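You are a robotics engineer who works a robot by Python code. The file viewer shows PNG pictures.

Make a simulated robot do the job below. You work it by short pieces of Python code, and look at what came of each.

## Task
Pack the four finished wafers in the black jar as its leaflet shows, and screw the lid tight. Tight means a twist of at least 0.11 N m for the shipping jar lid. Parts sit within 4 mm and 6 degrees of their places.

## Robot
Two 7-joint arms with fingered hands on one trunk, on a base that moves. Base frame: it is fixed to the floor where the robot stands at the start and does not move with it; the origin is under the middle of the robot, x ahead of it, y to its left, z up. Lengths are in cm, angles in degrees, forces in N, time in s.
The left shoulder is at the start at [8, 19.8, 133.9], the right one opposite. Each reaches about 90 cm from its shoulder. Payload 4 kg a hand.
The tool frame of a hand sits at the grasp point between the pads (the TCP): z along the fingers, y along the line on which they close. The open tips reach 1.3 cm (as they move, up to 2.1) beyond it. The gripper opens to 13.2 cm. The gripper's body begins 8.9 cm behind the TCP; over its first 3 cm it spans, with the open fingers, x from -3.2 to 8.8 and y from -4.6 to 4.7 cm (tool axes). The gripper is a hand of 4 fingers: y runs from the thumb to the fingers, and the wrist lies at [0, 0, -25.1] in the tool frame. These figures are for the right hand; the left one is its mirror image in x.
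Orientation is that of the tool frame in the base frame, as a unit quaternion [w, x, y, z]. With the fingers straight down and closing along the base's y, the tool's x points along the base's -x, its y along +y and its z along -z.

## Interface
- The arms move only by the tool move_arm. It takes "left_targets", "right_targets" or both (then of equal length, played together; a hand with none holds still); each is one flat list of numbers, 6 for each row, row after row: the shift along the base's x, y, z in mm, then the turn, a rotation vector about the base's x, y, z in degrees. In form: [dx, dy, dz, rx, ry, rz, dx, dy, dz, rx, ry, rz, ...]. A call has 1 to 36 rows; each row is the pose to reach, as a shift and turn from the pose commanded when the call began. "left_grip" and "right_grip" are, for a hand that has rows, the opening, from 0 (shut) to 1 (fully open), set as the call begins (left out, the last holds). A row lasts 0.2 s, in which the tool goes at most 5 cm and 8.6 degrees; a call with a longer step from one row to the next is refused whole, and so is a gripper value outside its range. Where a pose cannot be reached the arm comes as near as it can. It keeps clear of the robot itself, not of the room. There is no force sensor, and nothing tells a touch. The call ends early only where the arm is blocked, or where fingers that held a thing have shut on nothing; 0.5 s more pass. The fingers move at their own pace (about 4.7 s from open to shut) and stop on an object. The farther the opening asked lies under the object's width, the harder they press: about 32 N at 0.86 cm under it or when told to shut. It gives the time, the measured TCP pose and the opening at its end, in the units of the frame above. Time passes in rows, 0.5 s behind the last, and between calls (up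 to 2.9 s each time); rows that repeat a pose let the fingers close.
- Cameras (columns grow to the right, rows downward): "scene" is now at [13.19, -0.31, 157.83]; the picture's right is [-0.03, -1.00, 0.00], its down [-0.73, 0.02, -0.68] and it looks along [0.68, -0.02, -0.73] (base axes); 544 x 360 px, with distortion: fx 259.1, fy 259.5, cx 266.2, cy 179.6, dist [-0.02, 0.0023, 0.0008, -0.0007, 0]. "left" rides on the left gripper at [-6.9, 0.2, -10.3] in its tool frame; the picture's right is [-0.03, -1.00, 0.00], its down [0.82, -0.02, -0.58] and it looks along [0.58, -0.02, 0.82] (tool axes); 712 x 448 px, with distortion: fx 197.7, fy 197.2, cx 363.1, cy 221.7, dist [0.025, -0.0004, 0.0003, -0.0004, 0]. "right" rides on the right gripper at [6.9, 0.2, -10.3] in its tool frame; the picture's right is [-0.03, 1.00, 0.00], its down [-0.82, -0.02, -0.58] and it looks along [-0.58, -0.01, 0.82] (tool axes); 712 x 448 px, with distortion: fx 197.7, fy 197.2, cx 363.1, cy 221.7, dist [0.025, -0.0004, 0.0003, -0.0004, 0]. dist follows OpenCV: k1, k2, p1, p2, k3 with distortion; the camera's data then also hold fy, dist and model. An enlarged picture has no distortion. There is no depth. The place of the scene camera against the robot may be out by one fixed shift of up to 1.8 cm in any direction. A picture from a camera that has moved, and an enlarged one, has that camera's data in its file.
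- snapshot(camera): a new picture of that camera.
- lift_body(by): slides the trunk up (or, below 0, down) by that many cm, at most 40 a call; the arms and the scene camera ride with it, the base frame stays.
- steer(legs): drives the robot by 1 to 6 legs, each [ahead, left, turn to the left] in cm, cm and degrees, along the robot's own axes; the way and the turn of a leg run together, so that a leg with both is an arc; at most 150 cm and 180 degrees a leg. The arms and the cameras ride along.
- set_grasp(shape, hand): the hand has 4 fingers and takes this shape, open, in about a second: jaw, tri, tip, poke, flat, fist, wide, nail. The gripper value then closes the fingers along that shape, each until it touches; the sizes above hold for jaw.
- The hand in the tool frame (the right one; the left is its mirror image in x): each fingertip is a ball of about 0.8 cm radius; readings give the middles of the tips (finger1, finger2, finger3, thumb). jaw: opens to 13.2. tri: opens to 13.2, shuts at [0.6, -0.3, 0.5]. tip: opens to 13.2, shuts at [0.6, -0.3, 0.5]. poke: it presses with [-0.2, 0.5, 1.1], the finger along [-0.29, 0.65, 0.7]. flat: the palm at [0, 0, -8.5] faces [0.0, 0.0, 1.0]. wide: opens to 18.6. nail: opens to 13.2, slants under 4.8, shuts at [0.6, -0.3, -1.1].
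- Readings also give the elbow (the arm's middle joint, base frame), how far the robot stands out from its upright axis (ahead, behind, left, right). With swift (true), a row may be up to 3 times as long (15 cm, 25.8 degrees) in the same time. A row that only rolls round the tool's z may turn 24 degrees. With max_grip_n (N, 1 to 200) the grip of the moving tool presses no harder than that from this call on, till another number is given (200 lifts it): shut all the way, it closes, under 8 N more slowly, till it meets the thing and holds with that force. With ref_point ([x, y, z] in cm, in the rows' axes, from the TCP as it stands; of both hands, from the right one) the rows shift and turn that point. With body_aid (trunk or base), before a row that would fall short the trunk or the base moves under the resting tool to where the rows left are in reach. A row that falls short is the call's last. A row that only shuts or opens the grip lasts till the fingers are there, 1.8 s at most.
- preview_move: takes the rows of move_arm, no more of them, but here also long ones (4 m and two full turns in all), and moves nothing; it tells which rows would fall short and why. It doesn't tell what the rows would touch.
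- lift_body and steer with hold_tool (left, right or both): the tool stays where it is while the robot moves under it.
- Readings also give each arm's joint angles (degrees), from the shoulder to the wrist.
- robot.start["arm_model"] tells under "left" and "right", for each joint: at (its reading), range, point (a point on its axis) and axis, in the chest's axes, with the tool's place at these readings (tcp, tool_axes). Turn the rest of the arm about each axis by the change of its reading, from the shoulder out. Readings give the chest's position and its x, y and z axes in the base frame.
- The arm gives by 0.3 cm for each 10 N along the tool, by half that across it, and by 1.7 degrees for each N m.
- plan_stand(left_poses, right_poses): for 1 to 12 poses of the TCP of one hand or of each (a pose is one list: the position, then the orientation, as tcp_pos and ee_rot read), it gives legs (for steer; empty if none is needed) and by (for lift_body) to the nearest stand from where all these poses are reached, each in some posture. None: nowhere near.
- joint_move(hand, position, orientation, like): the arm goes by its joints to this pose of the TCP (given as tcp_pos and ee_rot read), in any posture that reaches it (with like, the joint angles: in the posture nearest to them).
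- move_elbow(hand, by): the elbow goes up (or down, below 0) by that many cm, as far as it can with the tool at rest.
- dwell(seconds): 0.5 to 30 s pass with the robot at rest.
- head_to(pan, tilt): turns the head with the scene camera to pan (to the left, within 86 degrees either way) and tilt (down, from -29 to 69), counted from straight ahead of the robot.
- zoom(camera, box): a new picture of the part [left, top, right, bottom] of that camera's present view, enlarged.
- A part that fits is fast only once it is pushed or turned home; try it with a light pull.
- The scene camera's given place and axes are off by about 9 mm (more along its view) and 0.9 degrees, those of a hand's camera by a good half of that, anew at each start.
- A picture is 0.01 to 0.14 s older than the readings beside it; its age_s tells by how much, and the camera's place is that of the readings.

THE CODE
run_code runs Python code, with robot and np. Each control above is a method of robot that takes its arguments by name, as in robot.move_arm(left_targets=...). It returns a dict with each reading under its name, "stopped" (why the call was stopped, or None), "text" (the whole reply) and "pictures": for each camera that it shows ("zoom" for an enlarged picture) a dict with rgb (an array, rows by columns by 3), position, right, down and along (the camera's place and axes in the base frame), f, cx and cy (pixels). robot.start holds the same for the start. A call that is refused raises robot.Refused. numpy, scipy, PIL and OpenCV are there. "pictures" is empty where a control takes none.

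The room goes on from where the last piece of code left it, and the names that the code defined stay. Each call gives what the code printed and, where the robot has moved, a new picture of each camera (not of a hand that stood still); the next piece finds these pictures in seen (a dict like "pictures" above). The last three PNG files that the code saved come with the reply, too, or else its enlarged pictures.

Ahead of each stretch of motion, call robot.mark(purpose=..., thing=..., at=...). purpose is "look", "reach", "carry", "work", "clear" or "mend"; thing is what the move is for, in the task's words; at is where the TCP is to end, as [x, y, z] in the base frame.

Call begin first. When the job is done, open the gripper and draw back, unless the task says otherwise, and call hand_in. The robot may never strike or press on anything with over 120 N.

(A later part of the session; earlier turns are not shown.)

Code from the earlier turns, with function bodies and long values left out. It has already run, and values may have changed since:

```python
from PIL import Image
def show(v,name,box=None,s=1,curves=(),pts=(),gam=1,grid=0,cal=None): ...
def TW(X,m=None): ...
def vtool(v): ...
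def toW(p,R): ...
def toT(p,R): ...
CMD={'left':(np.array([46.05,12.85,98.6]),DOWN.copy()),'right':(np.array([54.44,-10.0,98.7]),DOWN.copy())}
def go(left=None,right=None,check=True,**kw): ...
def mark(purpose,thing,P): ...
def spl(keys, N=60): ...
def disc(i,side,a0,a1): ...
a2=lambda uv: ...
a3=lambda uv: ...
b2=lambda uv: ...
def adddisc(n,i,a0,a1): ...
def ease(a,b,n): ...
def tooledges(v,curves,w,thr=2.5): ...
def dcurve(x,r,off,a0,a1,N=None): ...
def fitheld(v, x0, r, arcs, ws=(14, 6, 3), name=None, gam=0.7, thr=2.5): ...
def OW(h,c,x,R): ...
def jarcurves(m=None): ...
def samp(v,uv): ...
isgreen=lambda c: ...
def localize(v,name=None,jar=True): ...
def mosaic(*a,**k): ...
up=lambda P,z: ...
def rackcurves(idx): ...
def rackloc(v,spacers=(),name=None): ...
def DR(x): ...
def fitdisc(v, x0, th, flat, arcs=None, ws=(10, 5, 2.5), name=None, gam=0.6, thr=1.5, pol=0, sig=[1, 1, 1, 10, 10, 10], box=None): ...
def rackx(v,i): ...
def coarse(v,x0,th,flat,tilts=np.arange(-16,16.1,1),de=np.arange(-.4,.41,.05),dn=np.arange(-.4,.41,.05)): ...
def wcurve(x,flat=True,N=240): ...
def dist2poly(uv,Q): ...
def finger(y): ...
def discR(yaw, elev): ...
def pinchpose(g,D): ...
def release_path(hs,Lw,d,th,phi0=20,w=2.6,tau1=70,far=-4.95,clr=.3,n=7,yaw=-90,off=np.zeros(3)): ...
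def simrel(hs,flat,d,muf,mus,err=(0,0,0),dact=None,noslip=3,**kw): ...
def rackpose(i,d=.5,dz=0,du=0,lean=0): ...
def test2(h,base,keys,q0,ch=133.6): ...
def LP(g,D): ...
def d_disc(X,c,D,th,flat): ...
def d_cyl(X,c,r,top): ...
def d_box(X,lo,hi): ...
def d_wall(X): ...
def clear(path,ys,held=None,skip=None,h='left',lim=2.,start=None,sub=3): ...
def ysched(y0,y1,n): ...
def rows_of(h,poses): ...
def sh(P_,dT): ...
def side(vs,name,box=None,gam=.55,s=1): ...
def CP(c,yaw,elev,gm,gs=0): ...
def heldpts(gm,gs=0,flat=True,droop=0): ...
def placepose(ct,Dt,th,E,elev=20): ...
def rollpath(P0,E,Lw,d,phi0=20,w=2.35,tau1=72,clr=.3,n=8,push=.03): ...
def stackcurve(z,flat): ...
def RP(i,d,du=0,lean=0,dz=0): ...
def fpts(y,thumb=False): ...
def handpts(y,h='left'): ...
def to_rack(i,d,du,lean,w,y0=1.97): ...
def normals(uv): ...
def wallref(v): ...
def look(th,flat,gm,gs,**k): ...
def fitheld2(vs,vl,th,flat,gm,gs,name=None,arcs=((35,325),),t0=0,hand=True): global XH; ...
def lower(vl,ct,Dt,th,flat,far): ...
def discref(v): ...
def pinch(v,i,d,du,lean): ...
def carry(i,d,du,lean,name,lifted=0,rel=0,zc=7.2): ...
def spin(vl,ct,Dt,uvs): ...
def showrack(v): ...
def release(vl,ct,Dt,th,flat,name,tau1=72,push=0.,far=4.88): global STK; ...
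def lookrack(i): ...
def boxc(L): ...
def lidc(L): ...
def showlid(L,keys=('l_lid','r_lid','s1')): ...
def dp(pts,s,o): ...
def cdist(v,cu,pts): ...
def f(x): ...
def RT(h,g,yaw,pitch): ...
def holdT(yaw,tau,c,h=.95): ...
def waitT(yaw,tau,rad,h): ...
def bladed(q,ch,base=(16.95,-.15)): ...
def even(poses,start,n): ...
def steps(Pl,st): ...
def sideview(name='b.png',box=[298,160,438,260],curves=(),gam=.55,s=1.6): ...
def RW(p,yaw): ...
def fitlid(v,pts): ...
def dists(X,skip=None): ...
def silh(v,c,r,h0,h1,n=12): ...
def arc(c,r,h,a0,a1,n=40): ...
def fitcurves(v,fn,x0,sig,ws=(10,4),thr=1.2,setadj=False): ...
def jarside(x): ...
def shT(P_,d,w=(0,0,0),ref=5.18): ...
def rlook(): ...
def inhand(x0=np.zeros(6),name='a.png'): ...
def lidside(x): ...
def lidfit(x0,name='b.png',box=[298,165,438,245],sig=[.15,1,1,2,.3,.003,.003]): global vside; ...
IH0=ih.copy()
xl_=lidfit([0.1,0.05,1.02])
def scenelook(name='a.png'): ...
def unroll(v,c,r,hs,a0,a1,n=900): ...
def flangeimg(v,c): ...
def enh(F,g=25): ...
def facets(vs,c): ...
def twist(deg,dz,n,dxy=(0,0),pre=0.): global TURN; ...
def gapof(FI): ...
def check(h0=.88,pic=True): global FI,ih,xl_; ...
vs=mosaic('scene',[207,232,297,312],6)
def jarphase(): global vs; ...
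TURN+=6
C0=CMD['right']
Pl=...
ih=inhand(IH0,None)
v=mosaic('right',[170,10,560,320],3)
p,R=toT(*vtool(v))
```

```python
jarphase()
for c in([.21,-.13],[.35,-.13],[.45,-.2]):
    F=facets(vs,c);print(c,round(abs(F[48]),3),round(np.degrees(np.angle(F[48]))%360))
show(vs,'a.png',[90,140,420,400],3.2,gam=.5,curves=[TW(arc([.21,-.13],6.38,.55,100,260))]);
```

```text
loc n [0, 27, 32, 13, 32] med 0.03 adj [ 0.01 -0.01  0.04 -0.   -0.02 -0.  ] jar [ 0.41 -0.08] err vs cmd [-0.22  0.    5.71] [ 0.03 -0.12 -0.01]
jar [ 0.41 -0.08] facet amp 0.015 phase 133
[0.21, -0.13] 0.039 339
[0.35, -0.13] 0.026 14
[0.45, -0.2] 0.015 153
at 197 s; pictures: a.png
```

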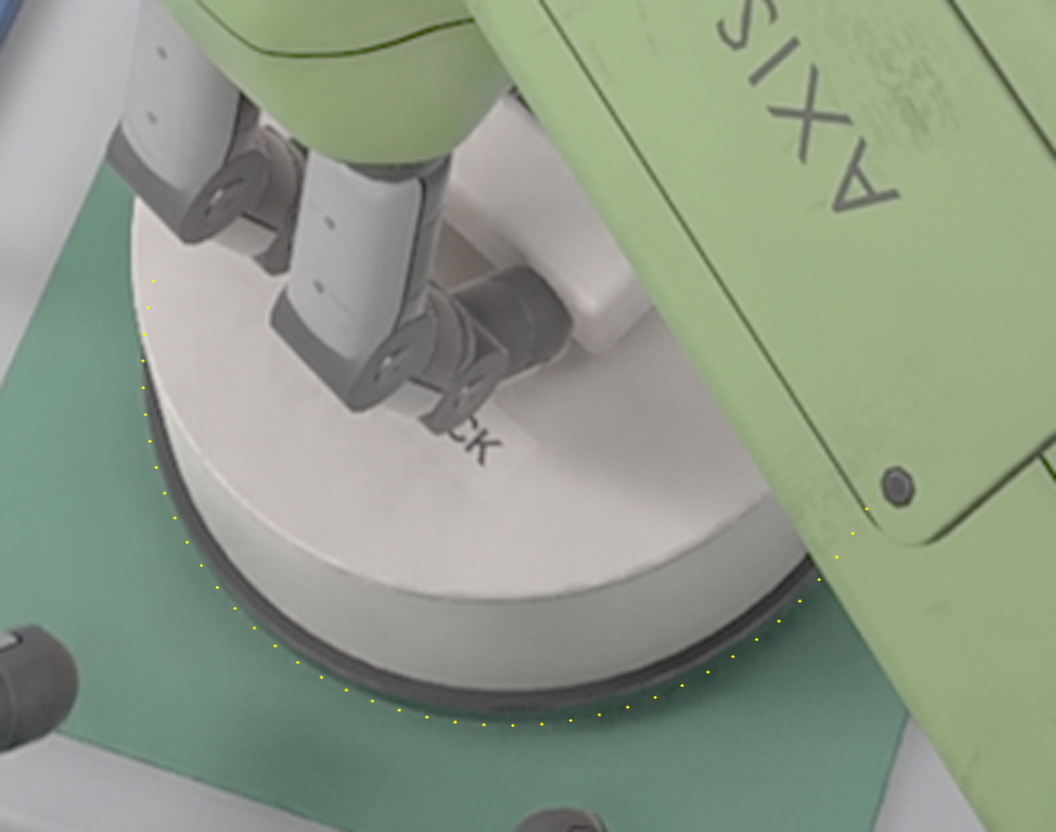

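```python
C0=CMD['right']
Pl=[shT(C0,[-.22*t,.08*t,z],[0,0,16*t]) for t,z in((.1,0),(.35,0),(.65,0),(.9,-.04),(1,-.15),(1,-.33),(1,-.48))]
mark('mend','jar',Pl[-1])
go(right=Pl)
xl_[:2]=[.03,0];check(.75);jarphase()
v=mosaic('right',[170,10,560,320],3);localize(v);p,R=toT(*vtool(v));yaw=np.degrees(np.arctan2(-R[1,0],-R[0,0]));print('hand yaw',yaw.round(2),'lid yaw',(yaw-(ih-IH0)[5]-.09).round(2))
```

```text
right t 198.7 tcpT [0.1  0.13 5.94] err [0.13 0.1  0.11] [-0.16  0.07  0.1 ] w 1.84 q [-32.0, -2.0, 48.7, 54.0, 135.6, 126.3, 19.1] chest [16.85, 0.14, 139.6] 
   tips [[1.81, 1.15, 0.34], [-1.81, 1.44, 0.37], [-1.83, -1.25, 0.36], [1.76, -1.42, 0.32]]
["right joints allow a turn about the tool's z of: [160.0, -200.0]"]
lid [ 0.089 -0.144  0.715  0.252  1.325] med 0.44 front edge h 0.856
inhand [-0.    0.03 -0.05  1.02 -0.18 -2.21] med 0.3
== turned 203.0 cmd h 5.83 rim over mat, pink centre, width, contrast (np.float64(0.721), np.float64(161.2), np.float64(12.3), 0.05) twist -2.21
loc n [0, 33, 32, 12, 33] med 0.03 adj [-0.   -0.01  0.07  0.   -0.02 -0.  ] jar [ 0.17 -0.06] err vs cmd [-0.2   0.03  5.74] [ 0.02 -0.1  -0.01]
jar [ 0.17 -0.06] facet amp 0.051 phase 119
loc n [16, 6, 20, 25, 0] med 0.04 adj [-0.05 -0.12 -0.05  0.03  0.01 -0.02] jar [0.   0.01] err vs cmd [ 0.14 -0.04  0.07] [-0.07  0.12  0.04]
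hand yaw 79.34 lid yaw 81.46
at 199 s; pictures: scene, right, b.png, a.png
```

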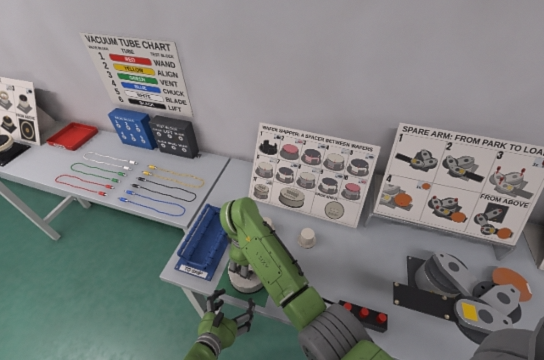

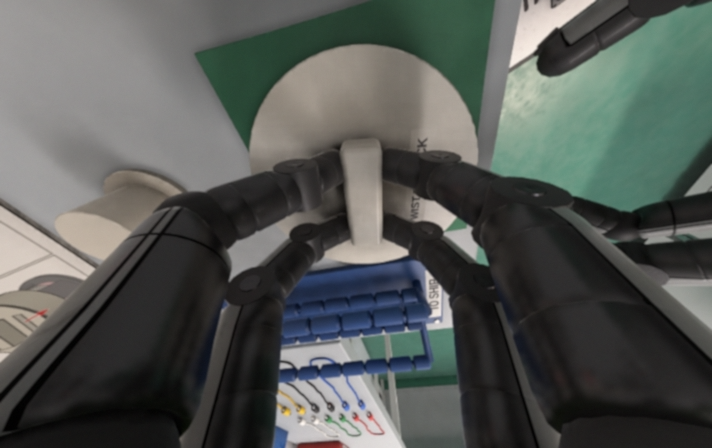

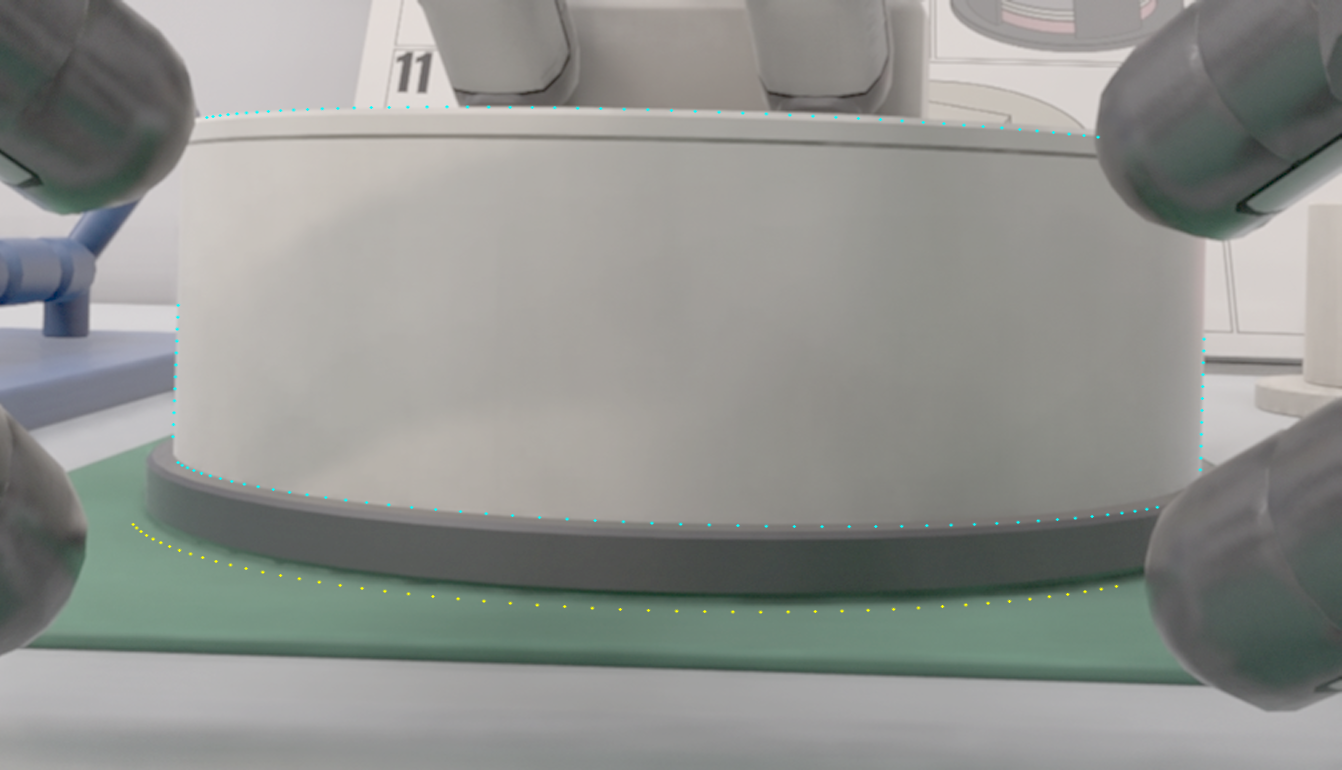

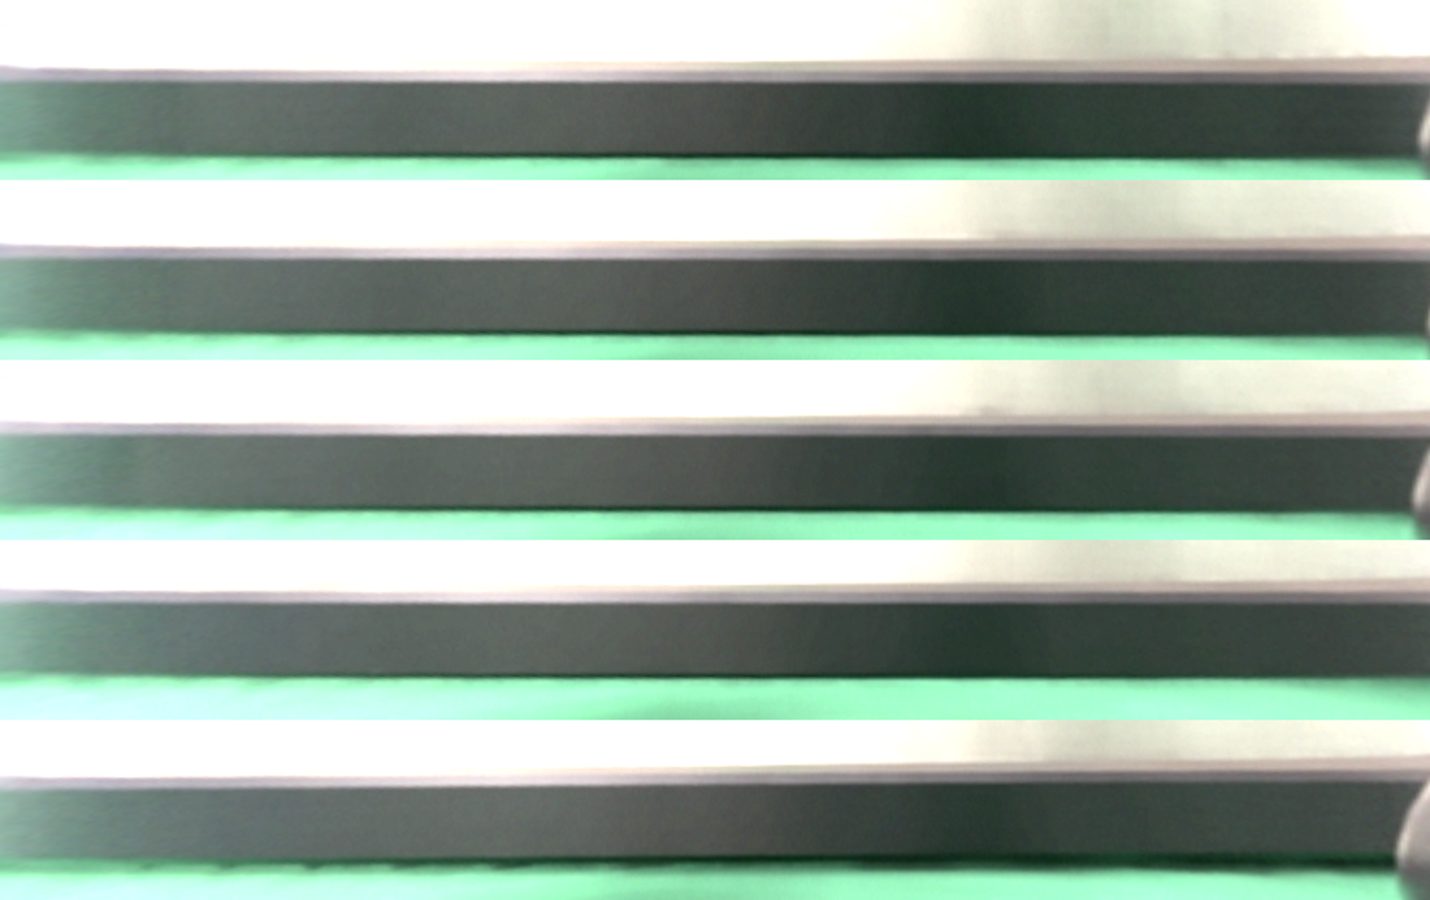

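```python
C0=CMD['right']
Pl=[shT(C0,[.05,-.02,-.4]),shT(C0,[.1,-.08,-.95])]+[shT(C0,[.1,-.08,-.95],[0,0,-a]) for a in(1.5,3.7,5.2)]
mark('work','lid',Pl[-1])
go(right=Pl)
xl_[:2]=[.12,-.08];check(.75);jarphase()
v=mosaic('right',[170,10,560,320],3);localize(v);p,R=toT(*vtool(v));yaw=np.degrees(np.arctan2(-R[1,0],-R[0,0]));print('hand yaw',yaw.round(2),'lid yaw',(yaw-(ih-IH0)[5]-.09).round(2))
```

```text
right t 200.0 tcpT [0.06 0.14 5.77] err [-0.01  0.19  0.89] [ 0.41 -0.3   1.25] w 1.85 q [-31.9, -1.8, 47.6, 55.1, 136.2, 125.4, 23.6] chest [16.65, 0.07, 139.48] 
   tips [[1.81, 1.15, 0.34], [-1.77, 1.57, 0.43], [-1.72, -1.13, 0.34], [1.82, -1.45, 0.28]]
["right joints allow a turn about the tool's z of: [150.0, -210.0]"]
lid [ 0.145 -0.07   0.69   0.496  1.058] med 0.37 front edge h 0.802
inhand [-0.    0.03 -0.09  0.91  0.01 -4.23] med 0.3
== turned 203.0 cmd h 4.88 rim over mat, pink centre, width, contrast (np.float64(0.643), np.float64(172.2), np.float64(33.3), 0.05) twist -4.23
loc n [0, 33, 32, 12, 34] med 0.03 adj [-0.01 -0.02  0.06 -0.01 -0.02  0.01] jar [0.21 0.01] err vs cmd [-0.46 -0.19  5.77] [ 0.08 -0.2  -0.  ]
jar [0.21 0.01] facet amp 0.031 phase 185
loc n [16, 4, 20, 24, 0] med 0.1 adj [ 0.08 -0.13 -0.03 -0.02  0.01  0.56] jar [0.   0.01] err vs cmd [0.06 0.1  0.91] [ 0.44 -0.32  1.78]
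hand yaw 75.88 lid yaw 80.02
at 200 s; pictures: scene, right, b.png, a.png
```

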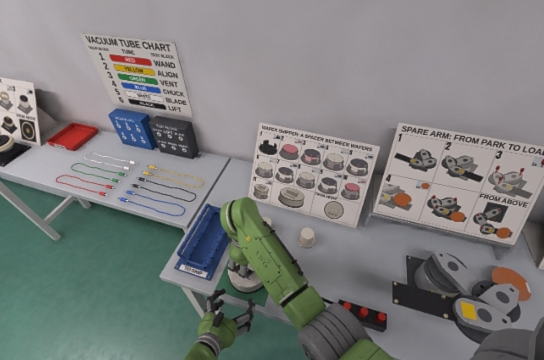

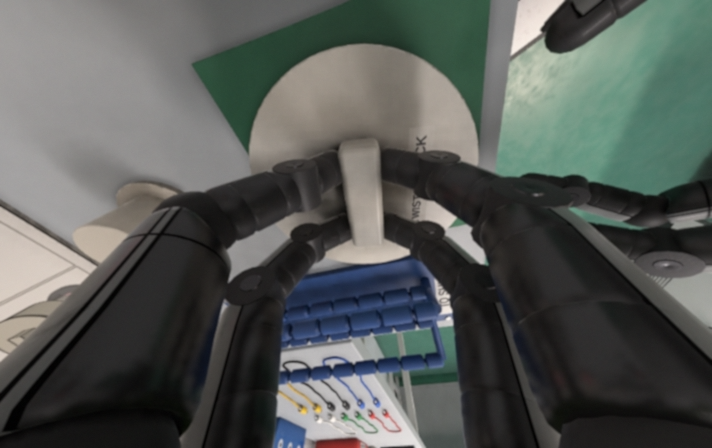

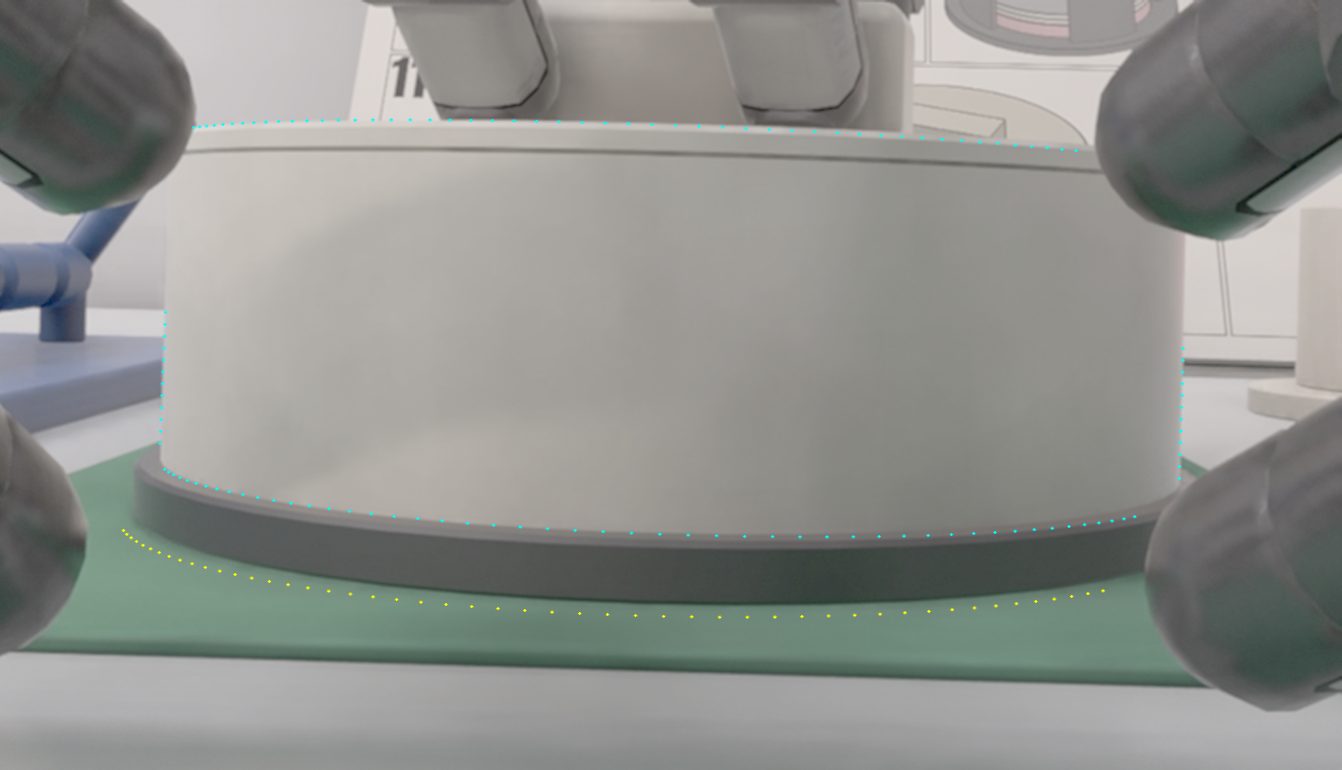

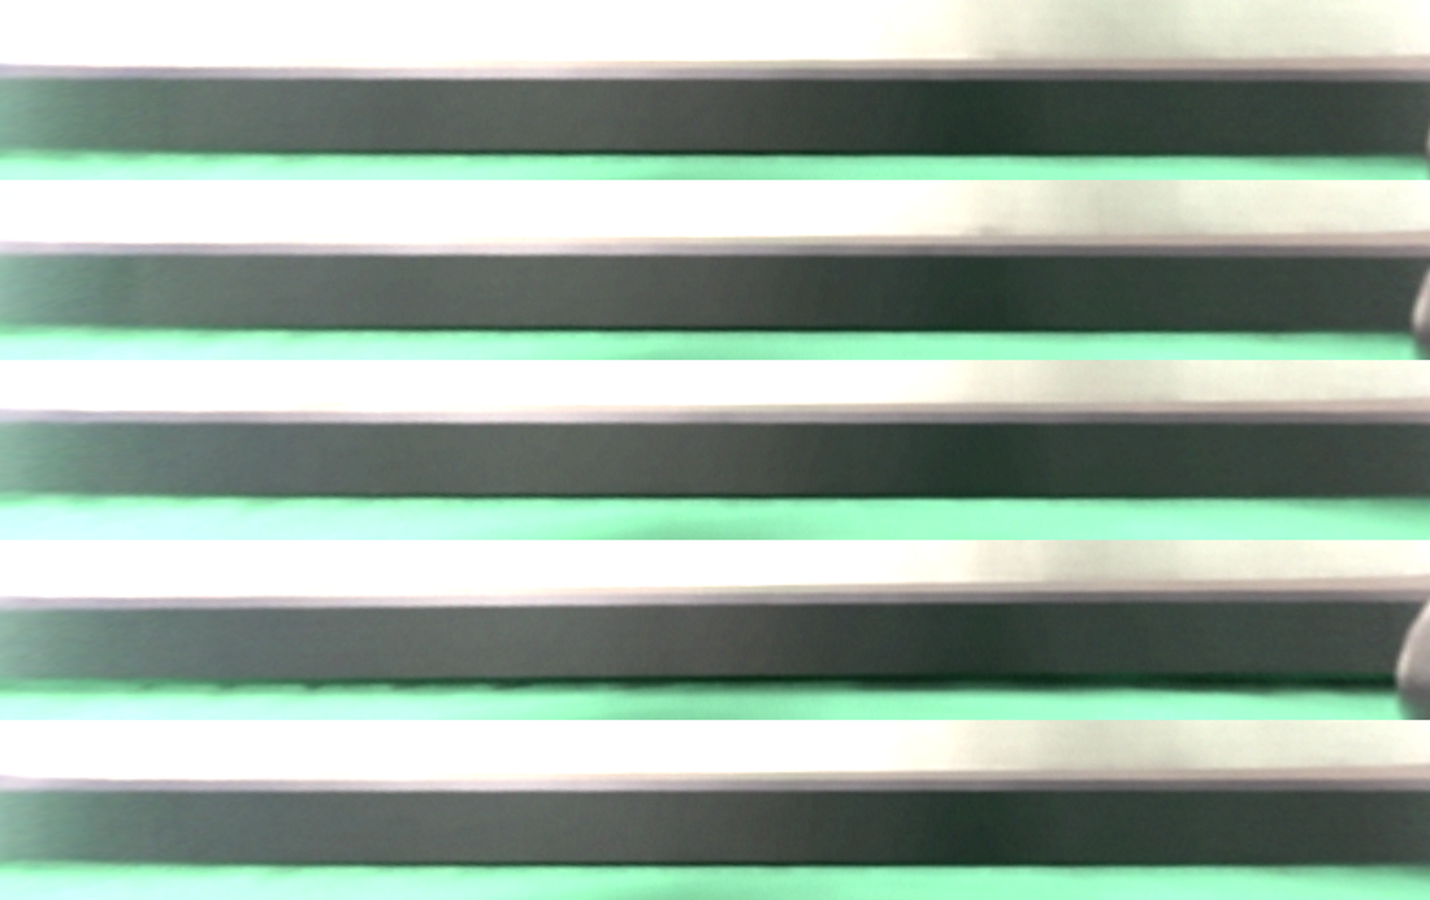

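```python
C0=CMD['right']
Pl=[shT(C0,[0,.08,.5],[0,0,1]),shT(C0,[0,.12,.85],[0,0,1.3]),shT(C0,[0,.12,.9],[0,0,1.3])]+[shT(C0,d,[0,0,1.3]) for d in([0,.12,1.3],[0,.12,2.6],[0,0,4.6],[.2,-.8,6.8],[.6,-2.4,8.6],[1,-4.6,9.7],[1.3,-6.8,10.2],[1.5,-8,10.3])]
PLf=None
for tgt in(waitT(0,42,13.5,8),waitT(0,50,13,9),waitT(0,55,12,10)):
    cand=[CMD['left']]*3+ease(CMD['left'],toW(*tgt),8)
    t=robot.preview_move(left_targets=rows_of('left',cand),right_targets=rows_of('right',Pl))['text'];print(t.split('\n')[0])
    if 'fall short' not in t: PLf=cand;break
mark('clear','lid',Pl[-1])
go(right=Pl,left=PLf,right_grip=7/13.2)
vs=mosaic('scene',[207,232,297,312],6);jx=localize(vs);F=facets(vs,jx);print(jx.round(2),round(abs(F[48]),3),round(np.degrees(np.angle(F[48]))%360));show(vs,'a.png',s=2,gam=.6)
vl=mosaic('left',[280,110,450,230],5);vl['adj']=np.zeros(6);Image.fromarray(show(vl,None,s=1.4,gam=.5)[::-1,::-1]).save('b.png')
```

```text
every row is in reach
left t 203.2 tcpT [-13.64   0.03   7.84] err [-0.14  0.03 -0.16] [-0.34  0.07 -0.09] w 6.92 q [-27.7, -67.5, 35.9, 115.3, 2.9, -42.2, -68.0] chest [16.83, 0.08, 139.31] 
   tips [[-1.8, 4.33, 0.43], [1.84, 4.25, 0.51], [1.78, -4.2, 0.47], [-1.83, -4.27, 0.48]]
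right t 203.2 tcpT [ 1.51 -8.12 15.32] err [-0.05 -0.07  0.14] [ 0.16 -0.07  0.  ] w 6.91 q [-23.1, -21.4, 77.5, 56.1, 120.7, 147.3, -0.7] chest [16.83, 0.08, 139.31] 
   tips [[1.77, 4.34, 0.47], [-1.79, 4.31, 0.49], [-1.8, -4.28, 0.51], [1.88, -4.32, 0.52]]
["left joints allow a turn about the tool's z of: [100.0, -230.0]", "right joints allow a turn about the tool's z of: [180.0, -180.0]"]
loc n [22, 50, 50, 46, 35] med 0.03 adj [ 0.01 -0.04  0.09  0.01 -0.   -0.01] jar [0.21 0.02] err vs cmd [-0.26 -0.08  5.46] [ 0.05 -0.11 -0.02]
[0.21 0.02] 0.047 206
at 203 s; pictures: scene, right, left, a.png, b.png
```

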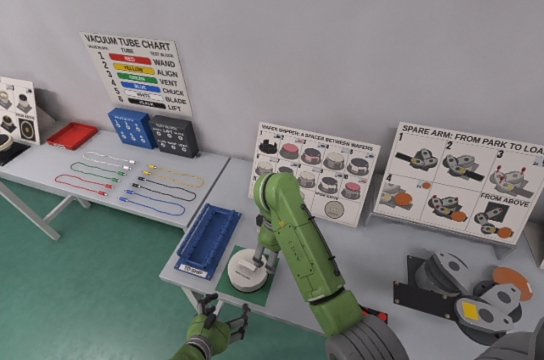

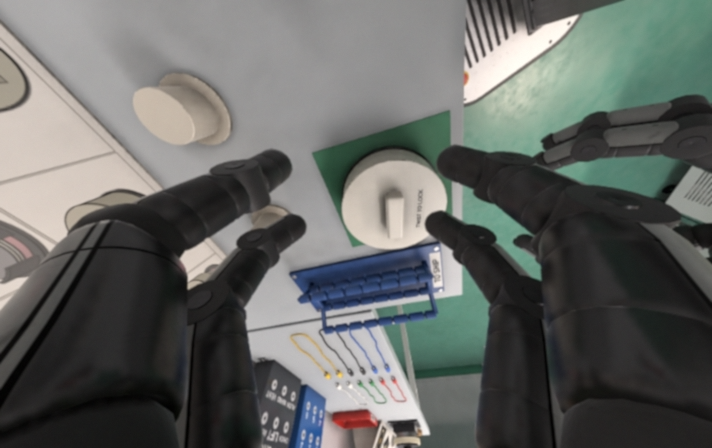

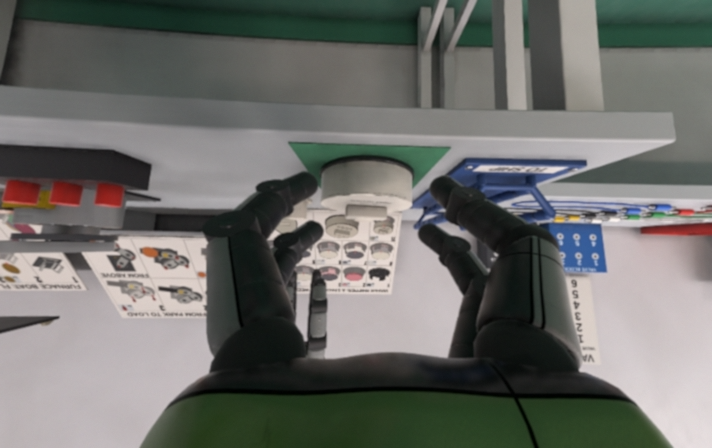

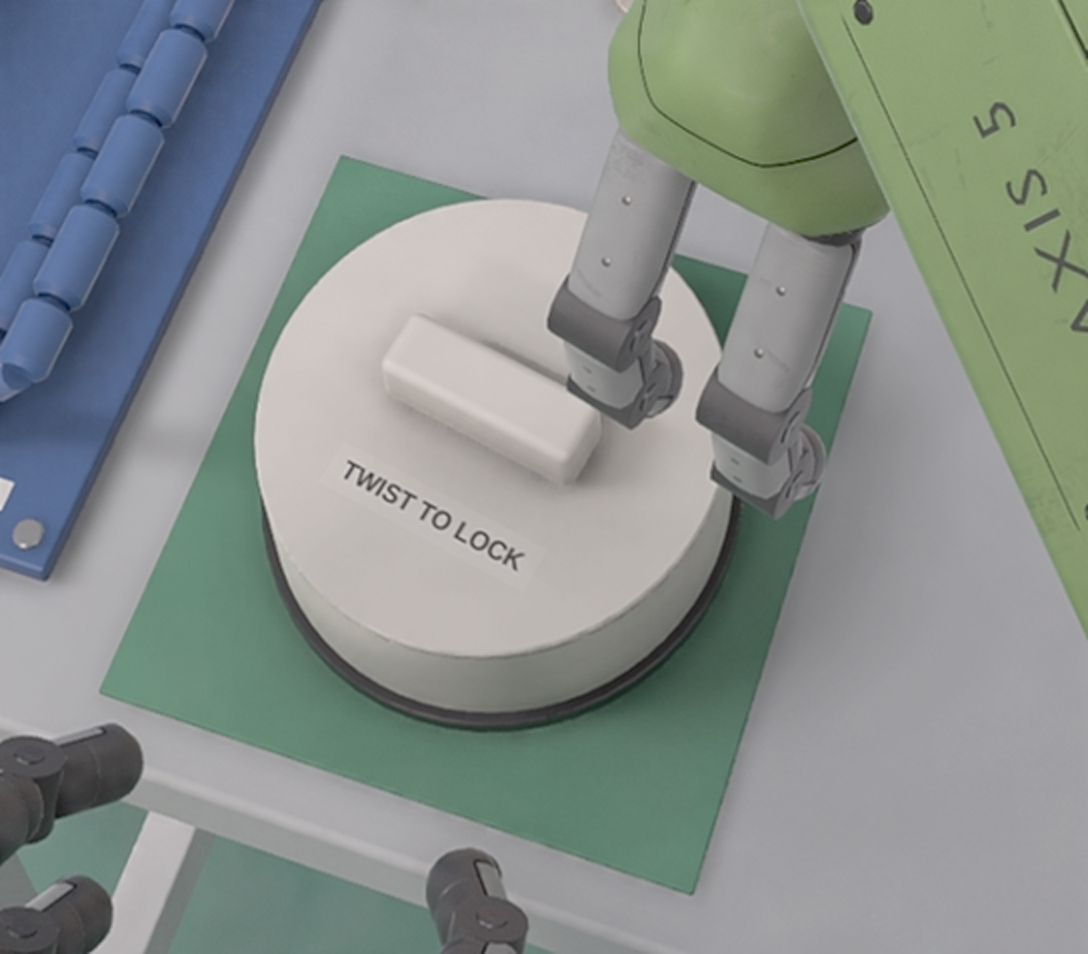

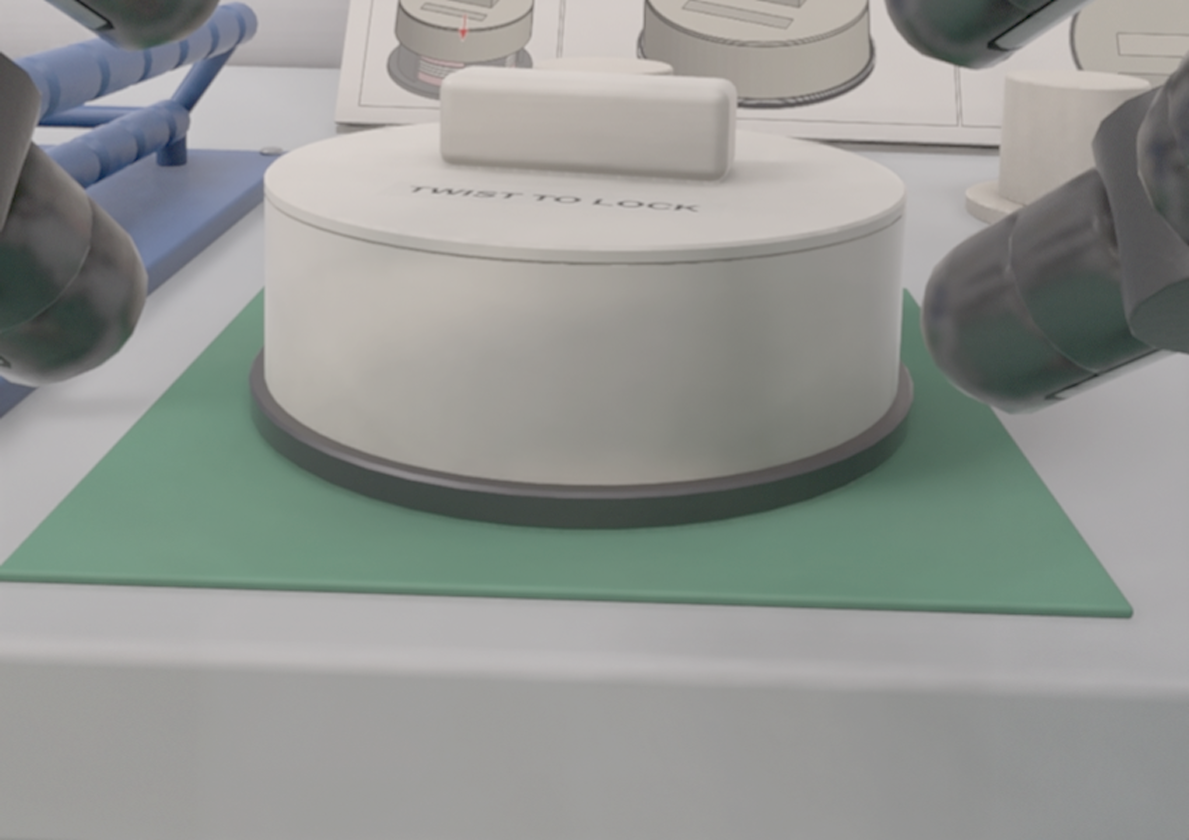

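Request:
hand_in()

```text
Handed in.
```

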